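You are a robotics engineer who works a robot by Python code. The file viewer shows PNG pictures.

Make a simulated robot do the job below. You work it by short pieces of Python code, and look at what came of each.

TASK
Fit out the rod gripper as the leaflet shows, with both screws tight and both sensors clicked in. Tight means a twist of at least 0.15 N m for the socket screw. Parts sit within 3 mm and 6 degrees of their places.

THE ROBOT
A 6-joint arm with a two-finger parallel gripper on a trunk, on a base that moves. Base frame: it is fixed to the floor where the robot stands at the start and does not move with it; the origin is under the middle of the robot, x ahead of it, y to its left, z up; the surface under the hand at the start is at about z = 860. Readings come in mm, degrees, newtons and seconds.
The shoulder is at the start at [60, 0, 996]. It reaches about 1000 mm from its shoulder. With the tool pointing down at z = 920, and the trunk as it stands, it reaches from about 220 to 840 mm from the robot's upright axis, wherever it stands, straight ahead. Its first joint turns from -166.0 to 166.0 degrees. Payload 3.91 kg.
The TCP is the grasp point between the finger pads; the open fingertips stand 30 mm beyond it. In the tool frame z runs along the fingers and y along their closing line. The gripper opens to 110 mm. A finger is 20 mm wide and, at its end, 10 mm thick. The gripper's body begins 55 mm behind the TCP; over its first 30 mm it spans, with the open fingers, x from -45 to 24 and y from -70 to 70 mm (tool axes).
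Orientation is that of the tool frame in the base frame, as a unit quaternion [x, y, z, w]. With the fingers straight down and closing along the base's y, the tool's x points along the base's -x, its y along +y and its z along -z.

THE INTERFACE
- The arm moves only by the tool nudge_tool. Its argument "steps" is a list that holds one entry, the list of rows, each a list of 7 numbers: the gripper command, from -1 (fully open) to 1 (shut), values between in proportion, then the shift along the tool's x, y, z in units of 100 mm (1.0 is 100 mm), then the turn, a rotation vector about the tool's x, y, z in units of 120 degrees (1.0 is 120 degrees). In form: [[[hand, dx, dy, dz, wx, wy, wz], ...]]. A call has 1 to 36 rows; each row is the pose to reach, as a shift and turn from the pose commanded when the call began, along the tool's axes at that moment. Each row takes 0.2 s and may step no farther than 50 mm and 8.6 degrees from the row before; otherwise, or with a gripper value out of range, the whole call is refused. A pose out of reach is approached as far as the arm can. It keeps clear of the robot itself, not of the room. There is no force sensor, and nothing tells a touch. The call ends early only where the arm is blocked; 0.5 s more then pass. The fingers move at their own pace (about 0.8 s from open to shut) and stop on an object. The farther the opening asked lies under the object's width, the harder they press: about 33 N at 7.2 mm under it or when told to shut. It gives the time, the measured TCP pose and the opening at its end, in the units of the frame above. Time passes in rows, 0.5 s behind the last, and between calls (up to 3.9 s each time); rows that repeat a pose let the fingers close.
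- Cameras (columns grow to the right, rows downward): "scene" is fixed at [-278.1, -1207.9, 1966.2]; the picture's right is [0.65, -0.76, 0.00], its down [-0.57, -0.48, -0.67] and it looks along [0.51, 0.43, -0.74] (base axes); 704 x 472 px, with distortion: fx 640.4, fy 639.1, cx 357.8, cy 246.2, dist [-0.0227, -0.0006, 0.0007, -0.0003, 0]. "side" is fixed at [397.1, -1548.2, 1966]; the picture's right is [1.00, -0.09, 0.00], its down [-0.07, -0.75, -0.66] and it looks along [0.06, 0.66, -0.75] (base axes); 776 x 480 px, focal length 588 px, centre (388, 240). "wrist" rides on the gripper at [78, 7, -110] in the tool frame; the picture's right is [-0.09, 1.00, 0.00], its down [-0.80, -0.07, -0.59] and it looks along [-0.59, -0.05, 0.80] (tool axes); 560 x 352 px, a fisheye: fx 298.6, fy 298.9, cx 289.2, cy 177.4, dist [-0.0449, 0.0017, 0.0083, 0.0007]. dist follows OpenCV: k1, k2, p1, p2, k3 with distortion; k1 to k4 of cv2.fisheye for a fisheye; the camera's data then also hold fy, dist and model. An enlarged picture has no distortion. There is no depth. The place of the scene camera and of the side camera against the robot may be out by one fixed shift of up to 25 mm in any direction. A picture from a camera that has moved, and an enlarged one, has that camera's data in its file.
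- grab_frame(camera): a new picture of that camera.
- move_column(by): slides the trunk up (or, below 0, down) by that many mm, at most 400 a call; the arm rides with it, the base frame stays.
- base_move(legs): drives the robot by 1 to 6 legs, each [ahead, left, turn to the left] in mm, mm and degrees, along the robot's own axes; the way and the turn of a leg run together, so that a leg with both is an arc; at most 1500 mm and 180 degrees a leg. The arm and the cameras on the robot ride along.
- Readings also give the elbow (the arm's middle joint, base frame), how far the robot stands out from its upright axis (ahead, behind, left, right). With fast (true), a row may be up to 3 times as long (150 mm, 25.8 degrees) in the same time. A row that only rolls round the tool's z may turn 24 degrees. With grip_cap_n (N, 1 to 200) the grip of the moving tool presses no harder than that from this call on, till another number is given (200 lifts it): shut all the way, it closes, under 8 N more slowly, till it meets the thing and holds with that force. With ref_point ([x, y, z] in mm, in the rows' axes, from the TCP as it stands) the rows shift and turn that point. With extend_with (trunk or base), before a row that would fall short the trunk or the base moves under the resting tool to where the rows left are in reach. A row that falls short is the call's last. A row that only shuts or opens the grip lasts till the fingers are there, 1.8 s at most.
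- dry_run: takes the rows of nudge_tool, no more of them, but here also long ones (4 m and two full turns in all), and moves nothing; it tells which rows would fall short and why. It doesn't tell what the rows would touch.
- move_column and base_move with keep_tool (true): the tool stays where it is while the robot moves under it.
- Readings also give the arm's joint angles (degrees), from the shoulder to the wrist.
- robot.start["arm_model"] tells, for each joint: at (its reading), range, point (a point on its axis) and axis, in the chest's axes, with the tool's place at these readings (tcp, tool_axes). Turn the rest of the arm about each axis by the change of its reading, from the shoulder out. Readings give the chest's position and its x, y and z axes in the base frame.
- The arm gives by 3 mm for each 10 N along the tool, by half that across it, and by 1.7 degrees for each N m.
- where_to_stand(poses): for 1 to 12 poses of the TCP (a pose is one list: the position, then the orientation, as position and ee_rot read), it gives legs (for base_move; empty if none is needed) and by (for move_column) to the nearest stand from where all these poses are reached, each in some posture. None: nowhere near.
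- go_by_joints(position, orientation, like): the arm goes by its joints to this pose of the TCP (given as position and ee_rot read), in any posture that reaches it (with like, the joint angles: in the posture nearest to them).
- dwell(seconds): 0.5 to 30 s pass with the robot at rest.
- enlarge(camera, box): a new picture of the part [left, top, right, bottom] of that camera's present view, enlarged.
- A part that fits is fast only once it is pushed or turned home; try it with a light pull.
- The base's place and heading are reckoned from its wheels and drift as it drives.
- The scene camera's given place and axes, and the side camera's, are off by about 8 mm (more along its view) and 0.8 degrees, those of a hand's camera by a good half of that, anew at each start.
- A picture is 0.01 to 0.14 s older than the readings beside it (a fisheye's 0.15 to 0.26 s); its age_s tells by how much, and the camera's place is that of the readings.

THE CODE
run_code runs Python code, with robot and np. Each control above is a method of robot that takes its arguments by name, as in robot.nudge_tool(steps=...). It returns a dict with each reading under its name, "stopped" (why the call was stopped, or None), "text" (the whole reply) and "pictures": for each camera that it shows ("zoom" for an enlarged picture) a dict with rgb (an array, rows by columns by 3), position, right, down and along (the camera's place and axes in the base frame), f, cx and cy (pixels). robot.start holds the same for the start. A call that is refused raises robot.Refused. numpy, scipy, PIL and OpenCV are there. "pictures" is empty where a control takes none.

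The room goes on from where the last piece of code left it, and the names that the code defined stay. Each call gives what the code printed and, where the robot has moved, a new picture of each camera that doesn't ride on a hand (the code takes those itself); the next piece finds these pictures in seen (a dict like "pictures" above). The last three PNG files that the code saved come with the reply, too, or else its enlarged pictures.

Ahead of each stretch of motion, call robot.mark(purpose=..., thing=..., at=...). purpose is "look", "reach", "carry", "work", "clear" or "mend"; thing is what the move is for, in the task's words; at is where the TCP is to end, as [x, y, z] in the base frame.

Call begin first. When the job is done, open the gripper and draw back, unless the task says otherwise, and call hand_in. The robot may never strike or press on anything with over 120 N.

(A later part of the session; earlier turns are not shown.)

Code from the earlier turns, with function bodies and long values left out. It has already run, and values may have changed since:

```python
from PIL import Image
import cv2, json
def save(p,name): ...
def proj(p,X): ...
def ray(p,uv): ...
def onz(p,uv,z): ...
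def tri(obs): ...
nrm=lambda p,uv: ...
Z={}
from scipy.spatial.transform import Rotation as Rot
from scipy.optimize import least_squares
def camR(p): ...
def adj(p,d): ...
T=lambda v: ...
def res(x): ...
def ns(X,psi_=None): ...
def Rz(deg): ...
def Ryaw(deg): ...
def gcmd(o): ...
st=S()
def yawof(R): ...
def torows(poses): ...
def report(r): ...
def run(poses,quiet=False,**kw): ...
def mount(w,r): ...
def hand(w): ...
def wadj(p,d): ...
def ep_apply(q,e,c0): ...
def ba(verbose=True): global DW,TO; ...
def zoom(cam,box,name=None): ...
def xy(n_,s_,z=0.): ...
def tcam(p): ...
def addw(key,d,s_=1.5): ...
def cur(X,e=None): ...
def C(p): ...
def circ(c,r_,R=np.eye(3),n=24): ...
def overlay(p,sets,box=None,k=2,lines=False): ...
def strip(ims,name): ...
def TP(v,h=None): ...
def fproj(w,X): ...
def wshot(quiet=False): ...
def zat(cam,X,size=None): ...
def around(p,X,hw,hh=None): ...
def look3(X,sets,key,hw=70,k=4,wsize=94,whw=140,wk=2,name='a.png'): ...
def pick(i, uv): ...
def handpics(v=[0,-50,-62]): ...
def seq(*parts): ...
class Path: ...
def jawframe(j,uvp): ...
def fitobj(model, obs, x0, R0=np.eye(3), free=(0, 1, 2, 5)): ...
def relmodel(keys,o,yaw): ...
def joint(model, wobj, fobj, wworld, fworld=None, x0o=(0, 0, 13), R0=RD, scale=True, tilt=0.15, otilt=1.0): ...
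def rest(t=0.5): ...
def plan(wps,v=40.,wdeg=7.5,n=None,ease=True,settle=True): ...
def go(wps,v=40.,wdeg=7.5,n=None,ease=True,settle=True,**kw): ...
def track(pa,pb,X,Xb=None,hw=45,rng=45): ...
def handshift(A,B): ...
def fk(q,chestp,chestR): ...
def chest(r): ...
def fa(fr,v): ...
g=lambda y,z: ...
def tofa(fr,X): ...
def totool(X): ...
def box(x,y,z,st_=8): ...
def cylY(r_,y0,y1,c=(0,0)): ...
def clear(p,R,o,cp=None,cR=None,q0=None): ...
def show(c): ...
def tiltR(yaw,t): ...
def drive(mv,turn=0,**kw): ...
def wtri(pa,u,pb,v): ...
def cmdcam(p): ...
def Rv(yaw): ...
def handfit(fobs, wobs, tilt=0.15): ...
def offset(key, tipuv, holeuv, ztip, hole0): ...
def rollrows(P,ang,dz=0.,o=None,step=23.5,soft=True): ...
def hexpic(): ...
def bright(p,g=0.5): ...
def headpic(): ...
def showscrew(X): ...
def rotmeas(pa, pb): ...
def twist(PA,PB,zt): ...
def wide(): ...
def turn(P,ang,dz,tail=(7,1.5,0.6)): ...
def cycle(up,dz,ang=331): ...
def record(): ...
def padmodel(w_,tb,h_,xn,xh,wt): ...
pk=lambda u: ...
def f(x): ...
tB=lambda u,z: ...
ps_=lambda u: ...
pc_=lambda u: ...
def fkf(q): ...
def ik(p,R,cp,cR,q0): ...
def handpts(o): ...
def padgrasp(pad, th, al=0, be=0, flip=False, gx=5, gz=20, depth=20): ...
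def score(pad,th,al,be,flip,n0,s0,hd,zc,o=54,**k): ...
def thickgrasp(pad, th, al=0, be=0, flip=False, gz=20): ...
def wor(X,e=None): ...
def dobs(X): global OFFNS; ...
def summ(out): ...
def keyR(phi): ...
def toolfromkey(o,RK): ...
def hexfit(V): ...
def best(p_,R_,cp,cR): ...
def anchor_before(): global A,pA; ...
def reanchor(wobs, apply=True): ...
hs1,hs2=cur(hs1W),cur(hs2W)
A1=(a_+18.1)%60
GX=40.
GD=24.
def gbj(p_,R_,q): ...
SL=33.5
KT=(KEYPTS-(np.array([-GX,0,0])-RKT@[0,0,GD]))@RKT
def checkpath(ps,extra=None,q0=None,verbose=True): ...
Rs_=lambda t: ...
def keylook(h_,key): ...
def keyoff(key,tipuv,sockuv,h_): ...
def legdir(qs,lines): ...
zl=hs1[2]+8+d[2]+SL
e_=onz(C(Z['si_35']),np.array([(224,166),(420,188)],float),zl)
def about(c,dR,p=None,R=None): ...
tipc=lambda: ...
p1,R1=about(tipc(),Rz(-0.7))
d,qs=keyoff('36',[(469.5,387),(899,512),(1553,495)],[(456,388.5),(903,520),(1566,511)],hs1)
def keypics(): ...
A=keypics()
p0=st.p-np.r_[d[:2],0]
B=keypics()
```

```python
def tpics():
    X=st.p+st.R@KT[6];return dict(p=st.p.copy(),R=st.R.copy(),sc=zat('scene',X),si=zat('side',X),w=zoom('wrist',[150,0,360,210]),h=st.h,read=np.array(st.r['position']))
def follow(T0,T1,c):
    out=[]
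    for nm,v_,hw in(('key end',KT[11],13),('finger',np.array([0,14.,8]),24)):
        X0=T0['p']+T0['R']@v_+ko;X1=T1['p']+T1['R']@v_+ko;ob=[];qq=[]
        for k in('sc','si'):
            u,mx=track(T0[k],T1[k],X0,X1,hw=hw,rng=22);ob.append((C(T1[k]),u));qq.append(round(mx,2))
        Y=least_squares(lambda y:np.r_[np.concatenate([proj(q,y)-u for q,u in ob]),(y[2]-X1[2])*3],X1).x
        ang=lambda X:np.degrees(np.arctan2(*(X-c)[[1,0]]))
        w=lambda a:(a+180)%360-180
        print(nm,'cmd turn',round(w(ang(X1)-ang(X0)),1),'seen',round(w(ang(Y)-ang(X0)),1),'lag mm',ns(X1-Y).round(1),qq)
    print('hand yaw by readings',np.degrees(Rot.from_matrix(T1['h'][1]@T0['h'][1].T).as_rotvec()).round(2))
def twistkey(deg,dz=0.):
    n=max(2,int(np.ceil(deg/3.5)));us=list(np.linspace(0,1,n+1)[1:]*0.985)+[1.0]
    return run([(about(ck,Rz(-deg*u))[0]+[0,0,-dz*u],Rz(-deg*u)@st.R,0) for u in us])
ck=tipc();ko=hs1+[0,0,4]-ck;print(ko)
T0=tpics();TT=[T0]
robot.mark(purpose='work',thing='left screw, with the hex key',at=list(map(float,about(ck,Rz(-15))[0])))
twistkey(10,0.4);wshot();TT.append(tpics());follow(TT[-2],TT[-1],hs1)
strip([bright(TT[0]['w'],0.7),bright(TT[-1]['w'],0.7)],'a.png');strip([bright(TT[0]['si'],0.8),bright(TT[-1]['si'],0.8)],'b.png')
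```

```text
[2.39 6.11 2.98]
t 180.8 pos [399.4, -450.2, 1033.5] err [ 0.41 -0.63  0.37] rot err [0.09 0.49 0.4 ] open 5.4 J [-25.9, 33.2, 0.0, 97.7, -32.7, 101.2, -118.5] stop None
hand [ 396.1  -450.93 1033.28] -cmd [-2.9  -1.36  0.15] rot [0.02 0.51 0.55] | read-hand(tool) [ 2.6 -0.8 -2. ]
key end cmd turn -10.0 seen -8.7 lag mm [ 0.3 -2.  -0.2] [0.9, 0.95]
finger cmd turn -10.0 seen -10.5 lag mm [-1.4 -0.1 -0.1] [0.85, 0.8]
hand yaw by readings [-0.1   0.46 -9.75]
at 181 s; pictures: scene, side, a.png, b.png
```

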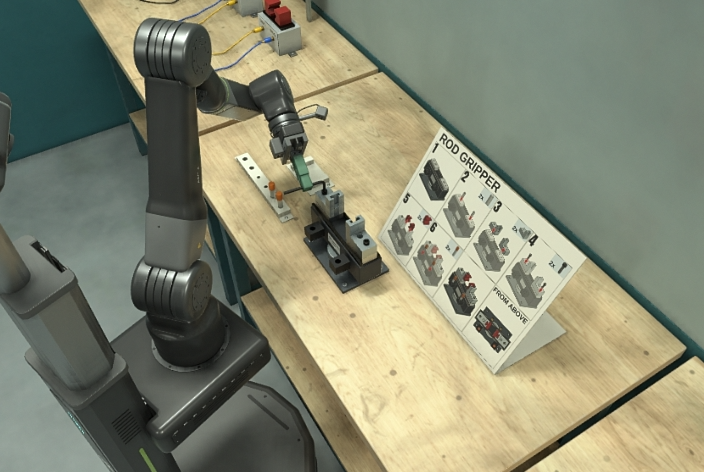

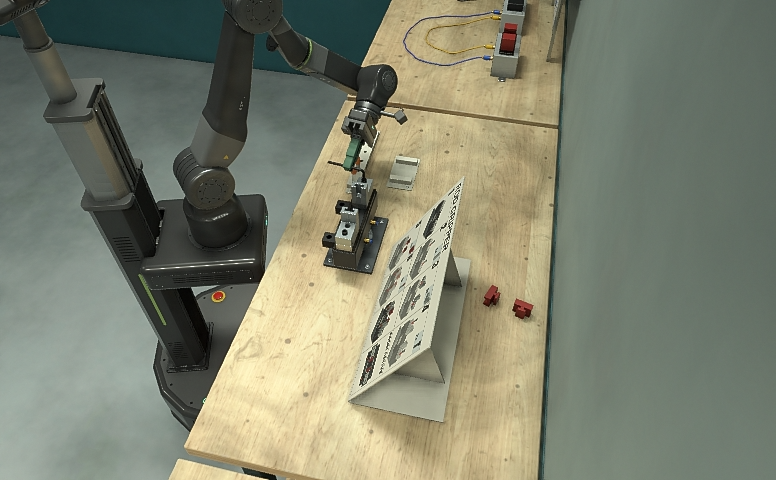

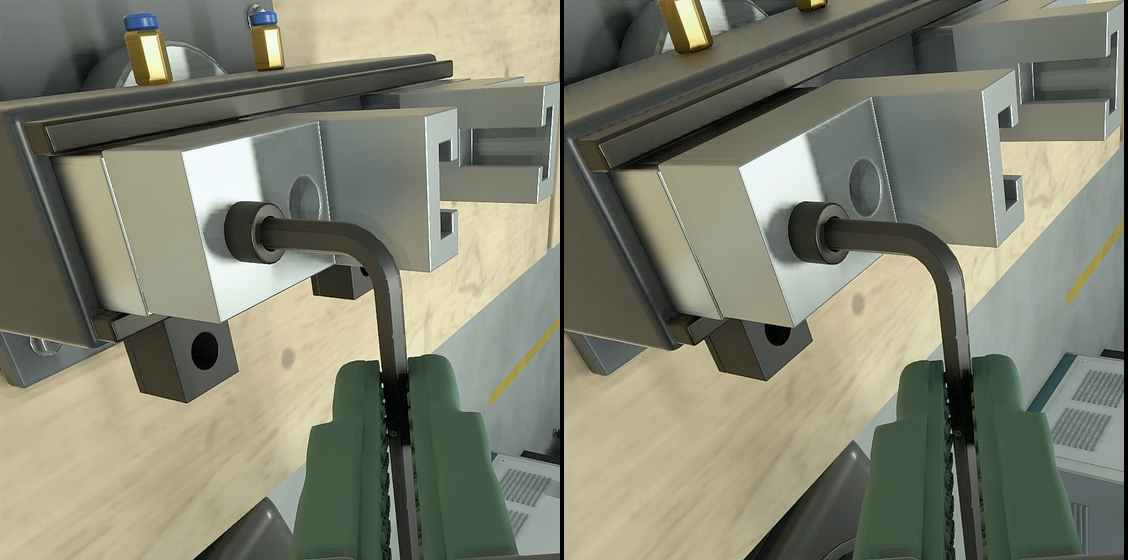

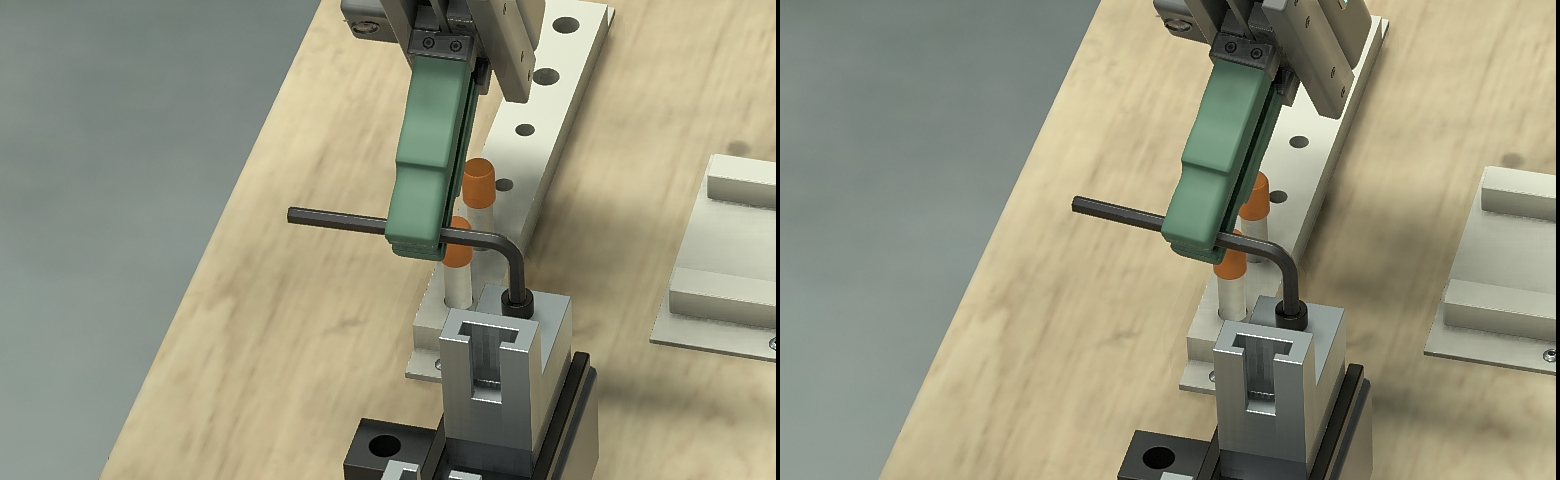

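```python
def inhand(T0,T1):
    o=[]
    for nm,v_ in(('bend',np.array([GX-4,-2,GD+1.5])),('six',np.array([-3,0,GD])),('head',np.array([GX,-25,GD+15]))):
        u=proj(tcam(T0['w']),v_);ua=np.round(u).astype(int);hw=20
        g=lambda p:cv2.cvtColor(bright(p,0.6),cv2.COLOR_RGB2GRAY)
        a,b=g(T0['w']),g(T1['w']);nx,ok,_=cv2.calcOpticalFlowPyrLK(a,b,np.float32([[u]]),None,winSize=(25,25),maxLevel=1);o.append((nm,(nx[0,0]-u).round(1).tolist()))
    print('in hand px',o)
twistkey(7);wshot();TT.append(tpics());follow(TT[-2],TT[-1],hs1);inhand(TT[0],TT[1]);inhand(TT[1],TT[2])
def cmpkey(Ts): strip([cv2.resize(bright(t['w'],0.6)[170:480,200:440],None,fx=2,fy=2,interpolation=cv2.INTER_CUBIC) for t in Ts[-4:]],'a.png')
cmpkey(TT);strip([bright(TT[-2]['si'],0.8),bright(TT[-1]['si'],0.8)],'b.png')
```

```text
t 181.6 pos [404.2, -445.9, 1034.4] err [0.56 0.72 1.27] rot err [-0.16  0.62  0.41] open 5.4 J [-24.1, 35.2, 0.0, 93.7, -28.9, 105.1, -116.0] stop None
hand [ 399.78 -448.43 1033.12] -cmd [-3.86 -1.81 -0.01] rot [-0.16  0.6   0.57] | read-hand(tool) [ 2.3 -1.1 -4.6]
key end cmd turn -7.0 seen -6.3 lag mm [ 0.7 -0.9  0. ] [0.94, 0.96]
finger cmd turn -7.0 seen -7.3 lag mm [0.  0.2 0.3] [0.95, 0.88]
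hand yaw by readings [-0.25  0.08 -6.97]
in hand px [('bend', [4.6, 46.8]), ('six', [0.2, -0.3]), ('head', [0.3, 0.3])]
in hand px [('bend', [-8.1, -7.5]), ('six', [0.0, -0.2]), ('head', [-0.6, 0.3])]
at 182 s; pictures: scene, side, a.png, b.png
```

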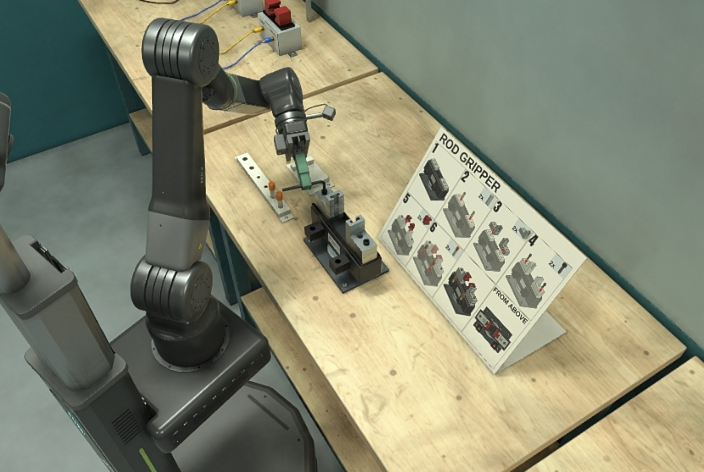

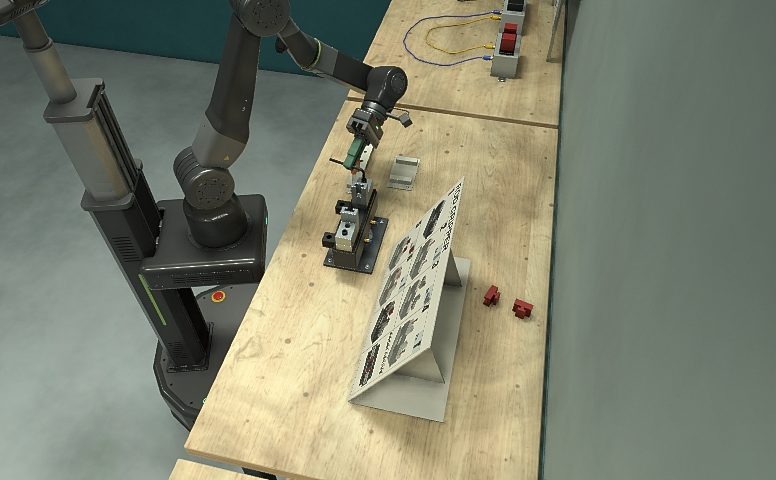

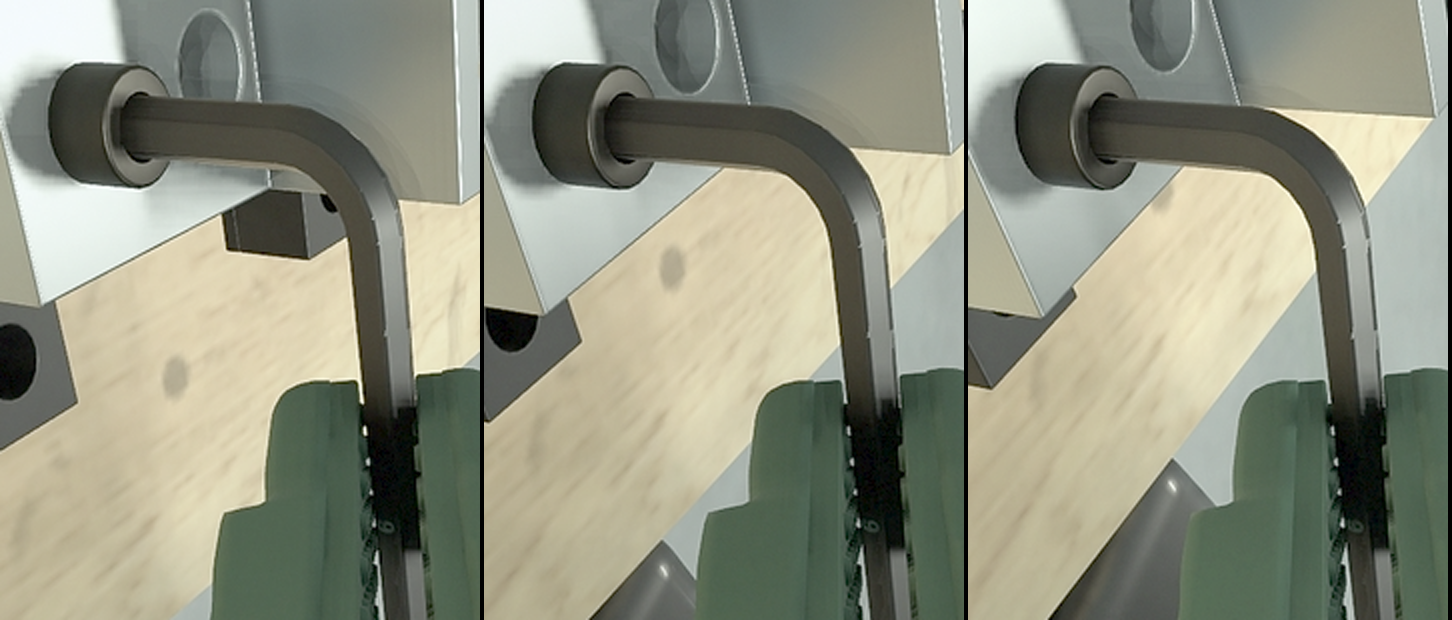

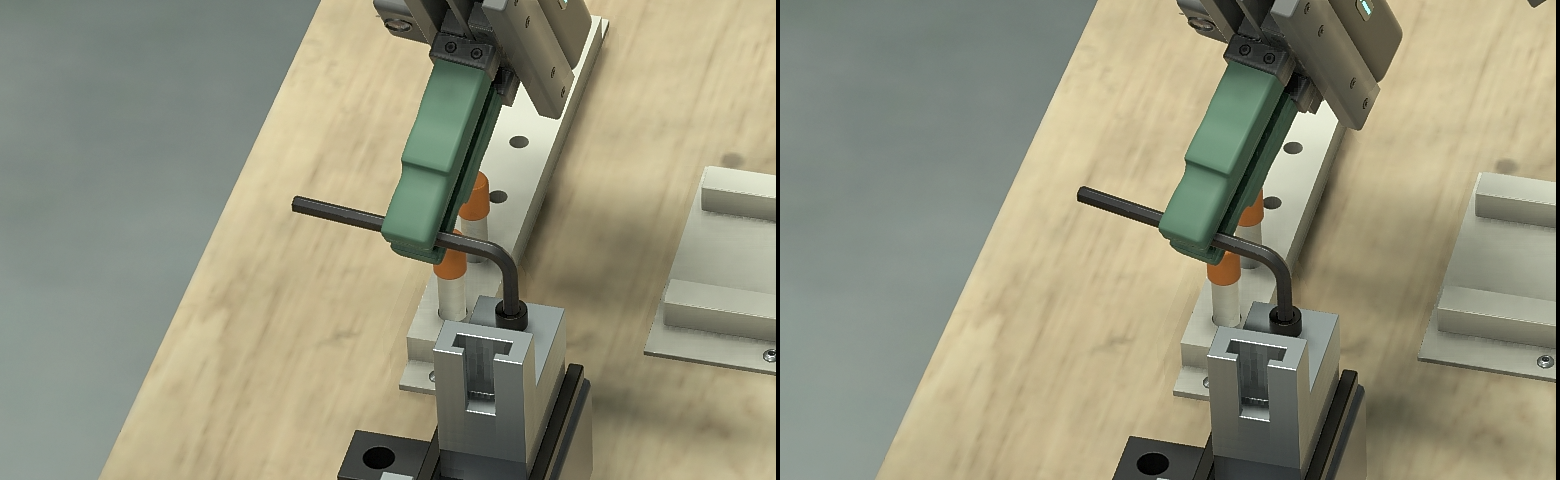

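```python
twistkey(9);wshot();TT.append(tpics());follow(TT[-2],TT[-1],hs1);inhand(TT[-2],TT[-1])
cmpkey(TT);Z['w_38']=zoom('wrist',[205,45,265,105]);Image.fromarray(cv2.resize(bright(Z['w_38'],0.45),None,fx=2,fy=2,interpolation=cv2.INTER_CUBIC)).save('b.png')
```

```text
t 182.5 pos [407.5, -444.9, 1034.0] err [-2.58 -1.21  0.87] rot err [0.01 0.59 0.43] open 5.4 J [-21.5, 37.5, 0.0, 88.7, -23.8, 109.7, -112.5] stop None
hand [ 406.32 -444.03 1033.13] -cmd [-3.76 -0.34  0.01] rot [0.14 0.6  0.49] | read-hand(tool) [ 1.5  0.7 -0.6]
key end cmd turn -9.0 seen -8.1 lag mm [ 1.  -1.1 -0. ] [0.97, 0.95]
finger cmd turn -9.0 seen -9.3 lag mm [-0.   0.3  0.3] [0.94, 0.84]
hand yaw by readings [ 0.21  0.   -9.08]
in hand px [('bend', [2.9, 3.2]), ('six', [-0.0, 0.5]), ('head', [0.5, -0.9])]
at 183 s; pictures: scene, side, a.png, b.png
```

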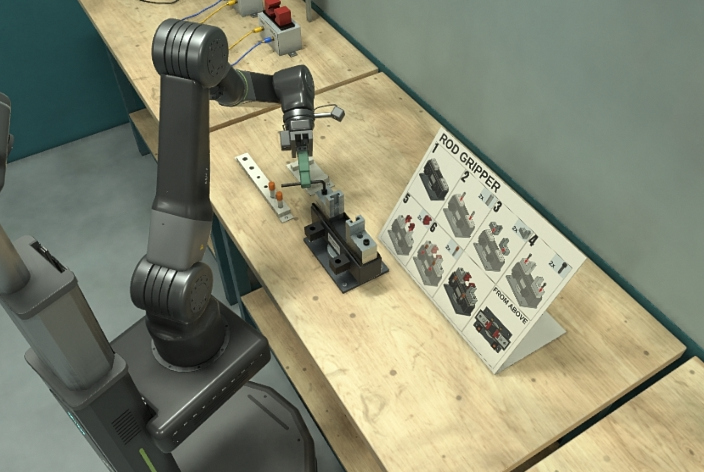

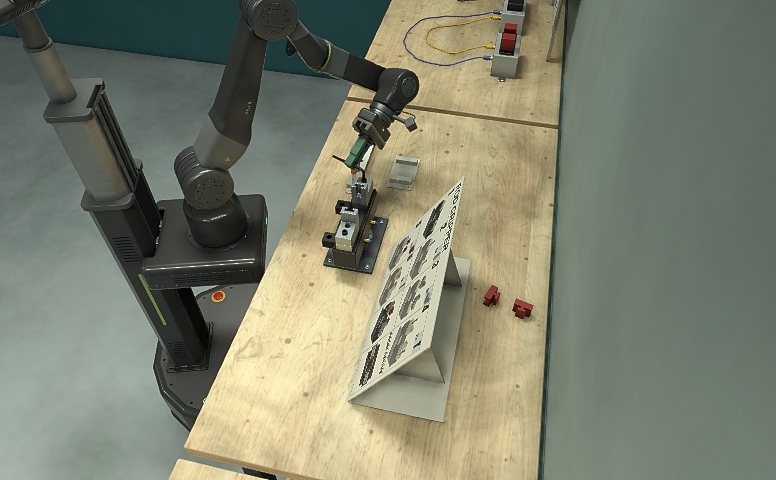

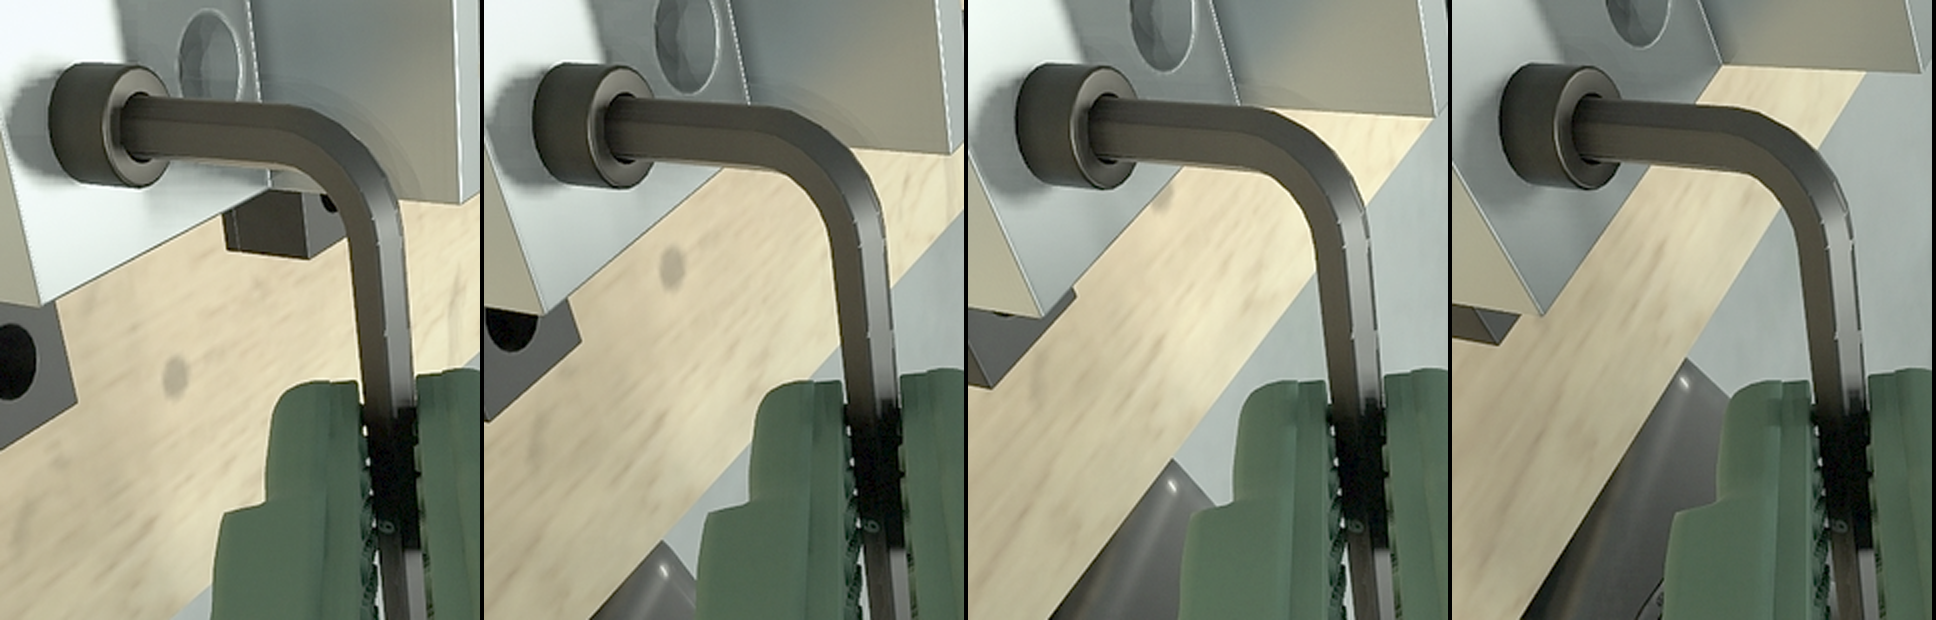

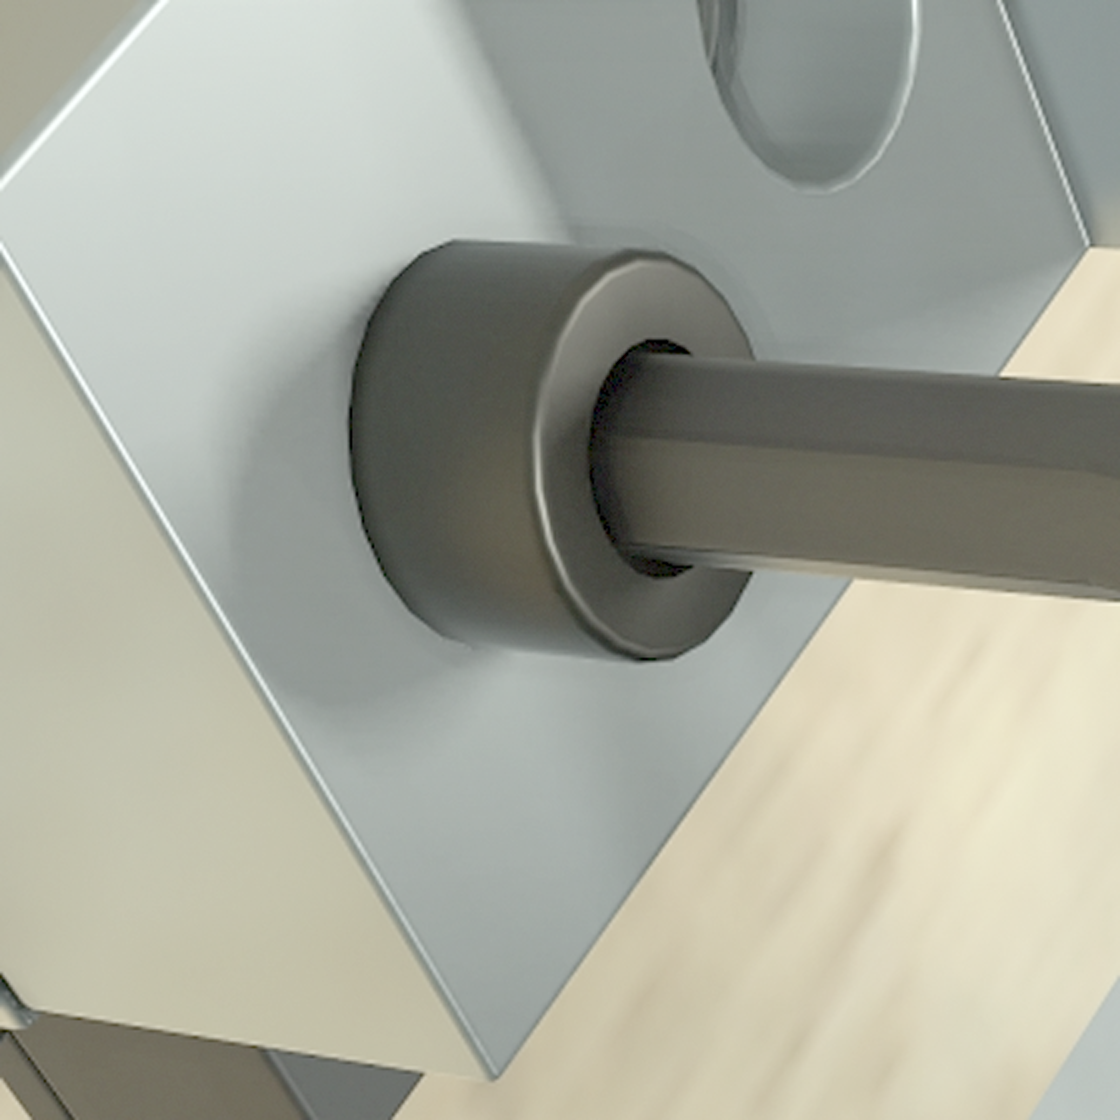

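```python
Z['w_39']=zoom('wrist',[150,5,250,105])
strip([cv2.resize(bright(Z[k],0.5)[320:460,400:540],None,fx=7,fy=7,interpolation=cv2.INTER_CUBIC) for k in('w_37','w_39')],'a.png')
strip([cv2.resize(bright(t['w'],0.5)[195:270,218:290],None,fx=6,fy=6,interpolation=cv2.INTER_CUBIC) for t in TT],'b.png')
print([ (t['h'][1]@t['R'].T)[1,0]*57.3 for t in TT])
```

```text
[np.float64(0.290690532242805), np.float64(0.5451622781724096), np.float64(0.5727296436670386), np.float64(0.49527256912931383)]
at 183 s; pictures: a.png, b.png
```

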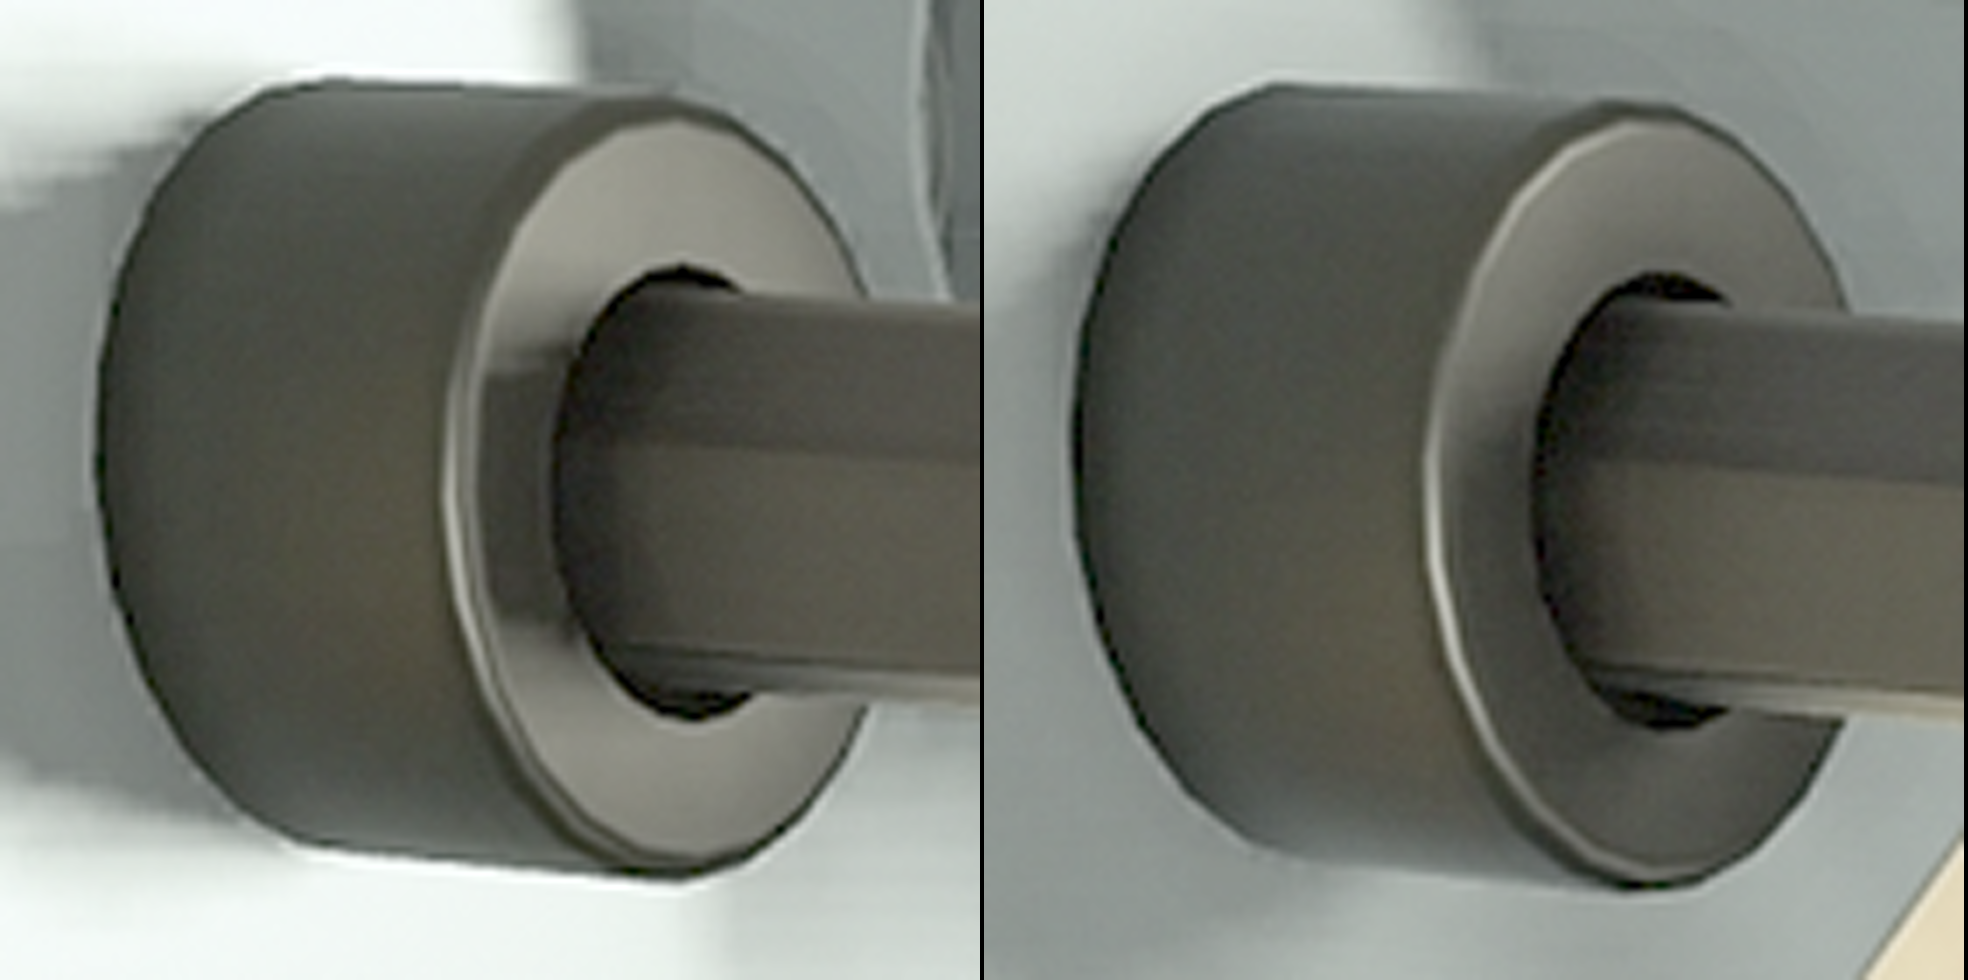

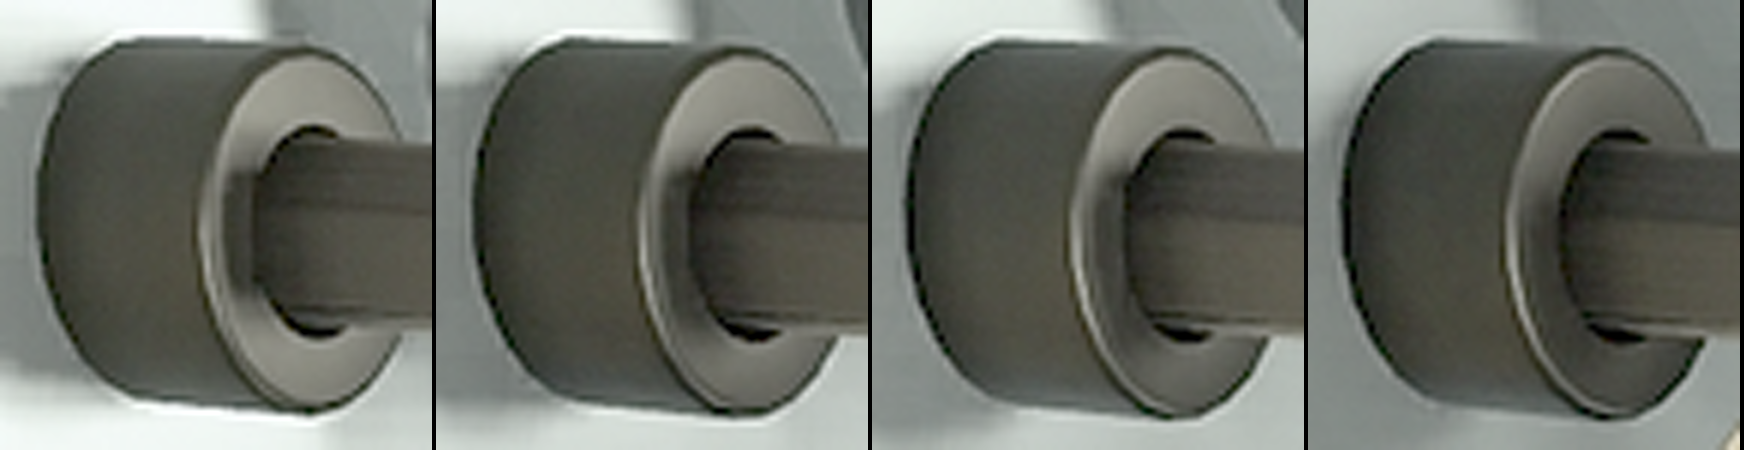

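```python
p_,R_=about(ck,Rz(-8));print(ik(p_,R_,*chest(st.r),st.r['joint angles']))
twistkey(8);wshot();TT.append(tpics());follow(TT[-2],TT[-1],hs1);inhand(TT[-2],TT[-1])
cmpkey(TT);Z['w_40']=zoom('wrist',[150,5,250,105])
strip([cv2.resize(bright(Z[k],0.5)[320:460,400:540],None,fx=7,fy=7,interpolation=cv2.INTER_CUBIC) for k in('w_39','w_40')],'b.png')
```

```text
(array([ -18.99,   39.73,    0.  ,   83.98,  -19.14,  113.47, -108.38]), np.float64(0.0021067664505790614))
t 183.5 pos [414.5, -443.2, 1033.8] err [-1.62 -1.24  0.67] rot err [-0.13  0.64  0.43] open 5.4 J [-19.2, 39.4, 0.0, 84.6, -19.3, 113.7, -108.8] stop None
hand [ 411.73 -442.65 1033.55] -cmd [-4.39 -0.69  0.42] rot [0.04 0.73 0.49] | read-hand(tool) [ 2.2 -0.6 -1.7]
key end cmd turn -8.0 seen -7.8 lag mm [0.8 0.1 0.1] [0.97, 0.94]
finger cmd turn -8.0 seen -9.5 lag mm [-0.4  1.2  0.3] [0.94, 0.84]
hand yaw by readings [-0.2   0.14 -8.01]
in hand px [('bend', [-2.1, -1.7]), ('six', [-0.1, -0.0]), ('head', [-1.1, 0.1])]
at 184 s; pictures: scene, side, a.png, b.png
```

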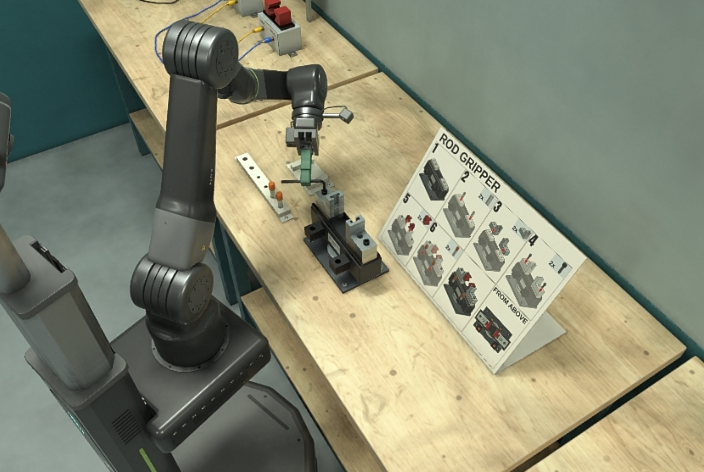

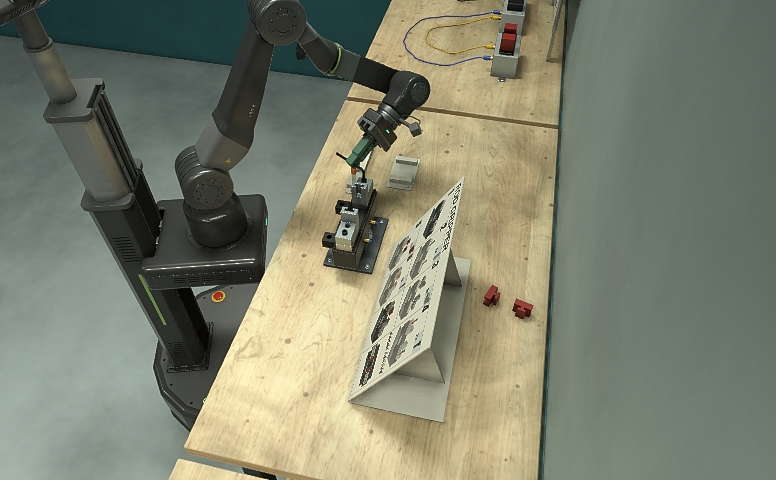

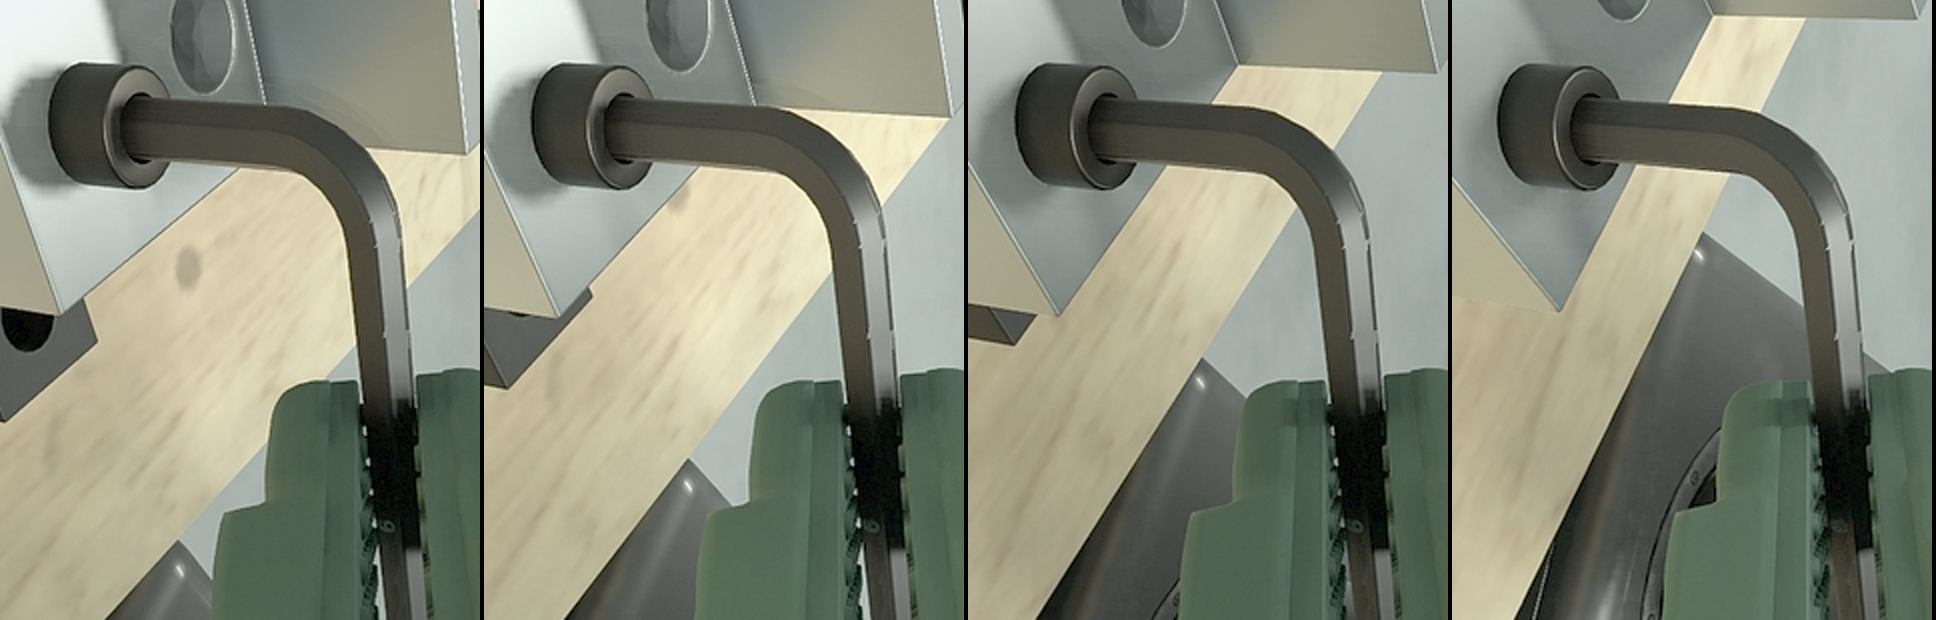

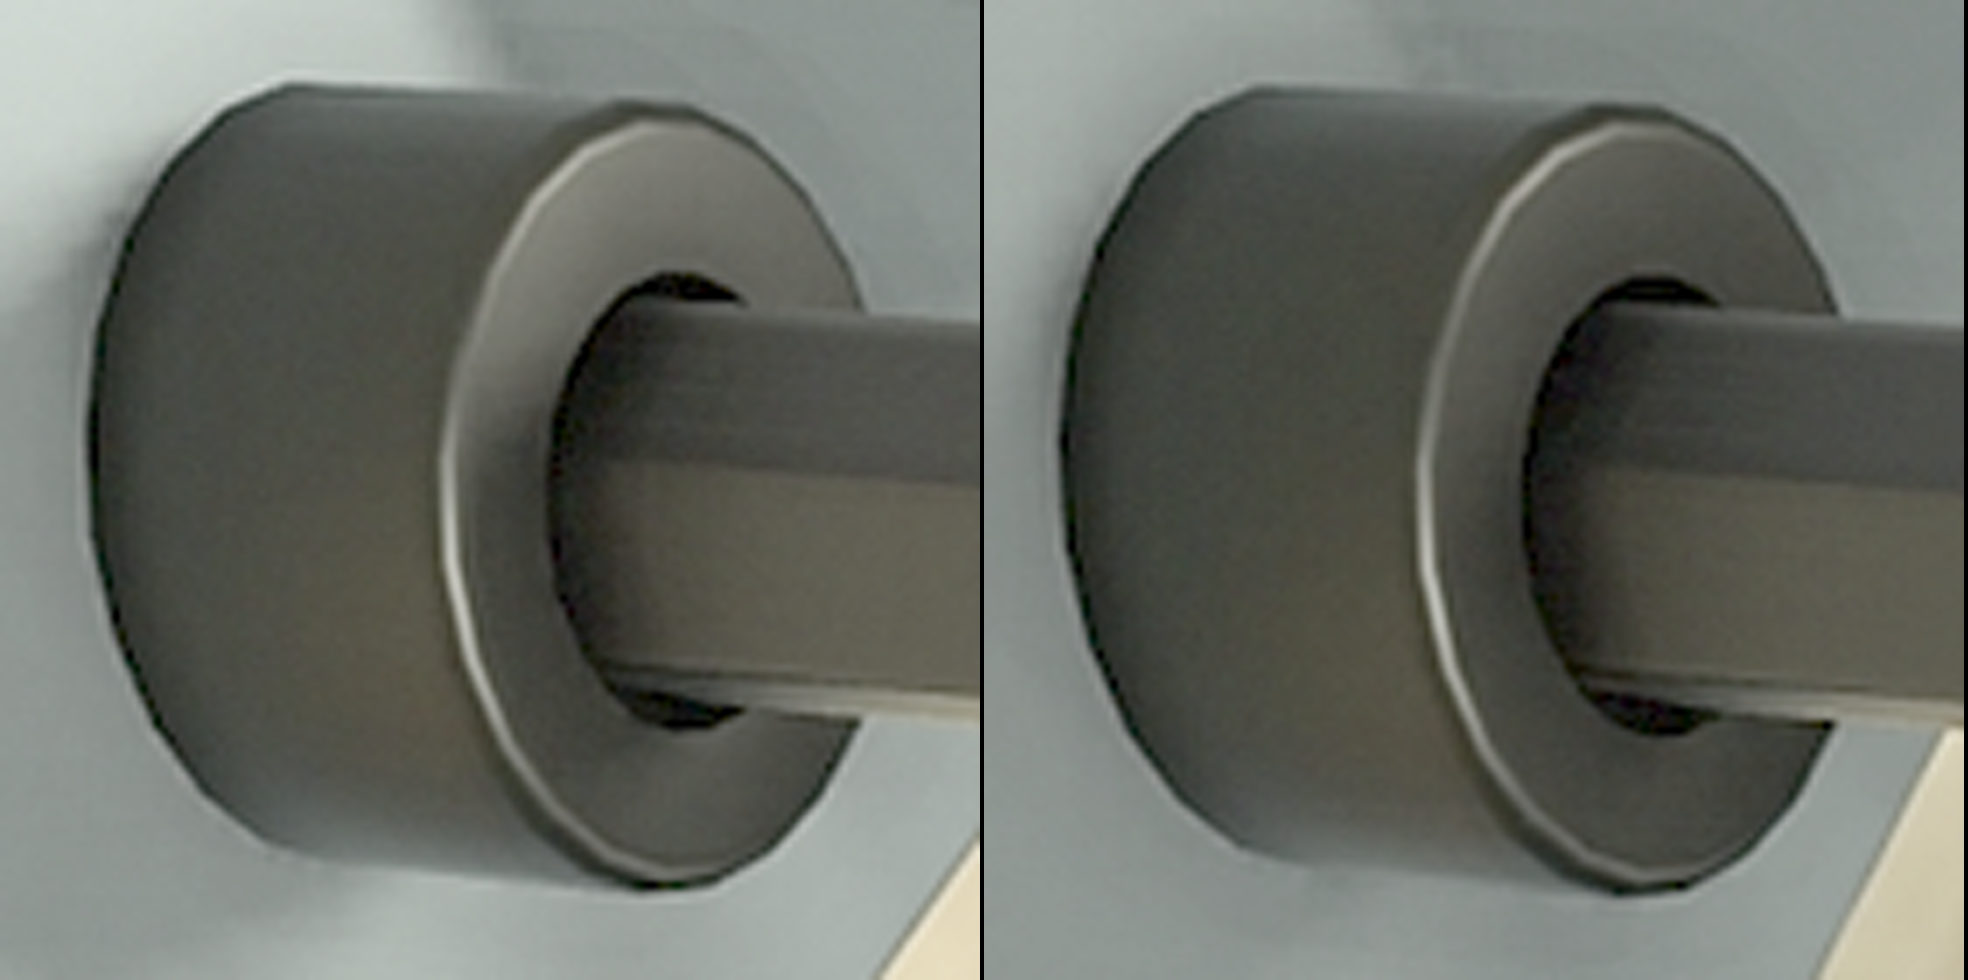

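```python
phi=lambda:(np.degrees(np.arctan2(*(-st.R[:,0])[[1,0]]))+18.1-90)%360
print(phi())
endL=(st.p.copy(),st.R.copy());ckL=ck.copy()
def swing(c,deg,up,back=5.):
    P=Path();p_,R_=about(c,Rz(back));P.row(p_,R_);P.row(p_+[0,0,up*0.55],R_)
    p0,R0_=st.p.copy(),st.R.copy();n=int(np.ceil((deg-back)/8.2))
    angs=list(np.linspace(0,deg-back,n+1)[1:])
    for i,a_ in enumerate(angs):
        p_,R_=about(c,Rz(a_),p0,R0_);P.row(p_+[0,0,up*0.45 if i<n-1 else up*0.3],R_)
    P.row(st.p-[0,0,up*0.05]);P.row(st.p-[0,0,0.1])
    return P
P=swing(ck,67,10.);ps=P.done()
c=checkpath(ps[::3]+[(ps[-1][0]-[0,0,8],ps[-1][1],0)],KT)
```

```text
57.5072666232447
[ 530.  293. 1033.] [ -21.   39.   87.  -22.  111. -111.] e 0.0 dq 3 held jawL 1 159 483
[ 521.  301. 1043.] [ -25.   34.   95.  -31.  104. -118.] e 0.0 dq 9 held jawL 11 163 483
[ 512.  317. 1043.] [ -30.   26.  109.  -44.   91. -124.] e 0.0 dq 14 held jawL 11 163 483
[ 511.  335. 1042.] [ -31.   18.  123.  -60.   75. -129.] e 0.0 dq 16 held jawL 9 163 483
[ 511.  335. 1033.] [ -31.   19.  124.  -61.   74. -127.] e 0.0 dq 2 held jawL 1 159 483
at 184 s; pictures: none, as the robot has not moved
```

```python
pe,Re,_=ps[-1];cl={k:dobs(pe-[0,0,8]+ko+v_@Re.T) for k,v_ in handpts(6).items()};print(summ(cl))
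assert min(v['fix'] for v in cl.values())>7
robot.mark(purpose='work',thing='hex key, reset for the left screw',at=list(map(float,pe)))
run(ps);wshot();keylook(hs1,'41')
```

```text
{'body': (256, 149, 79, 'jawL'), 'cam': (277, 214, 129, 'jawL'), 'neck': (304, 197, 135, 'jawL'), 'fing': (185, 149, 13, 'postL')}
t 186.2 pos [380.3, -477.3, 1040.6] err [-0.92  0.12 -0.43] rot err [0.22 0.09 0.03] open 5.4 J [-30.7, 17.8, 0.0, 123.2, -59.9, 75.2, -129.2] stop None
hand [ 379.99 -479.24 1040.13] -cmd [-1.23 -1.82 -0.89] rot [ 0.27  0.3  -0.  ] | read-hand(tool) [ 0.8 -0.5 -1.8]
at 186 s; pictures: scene, side, a.png
```

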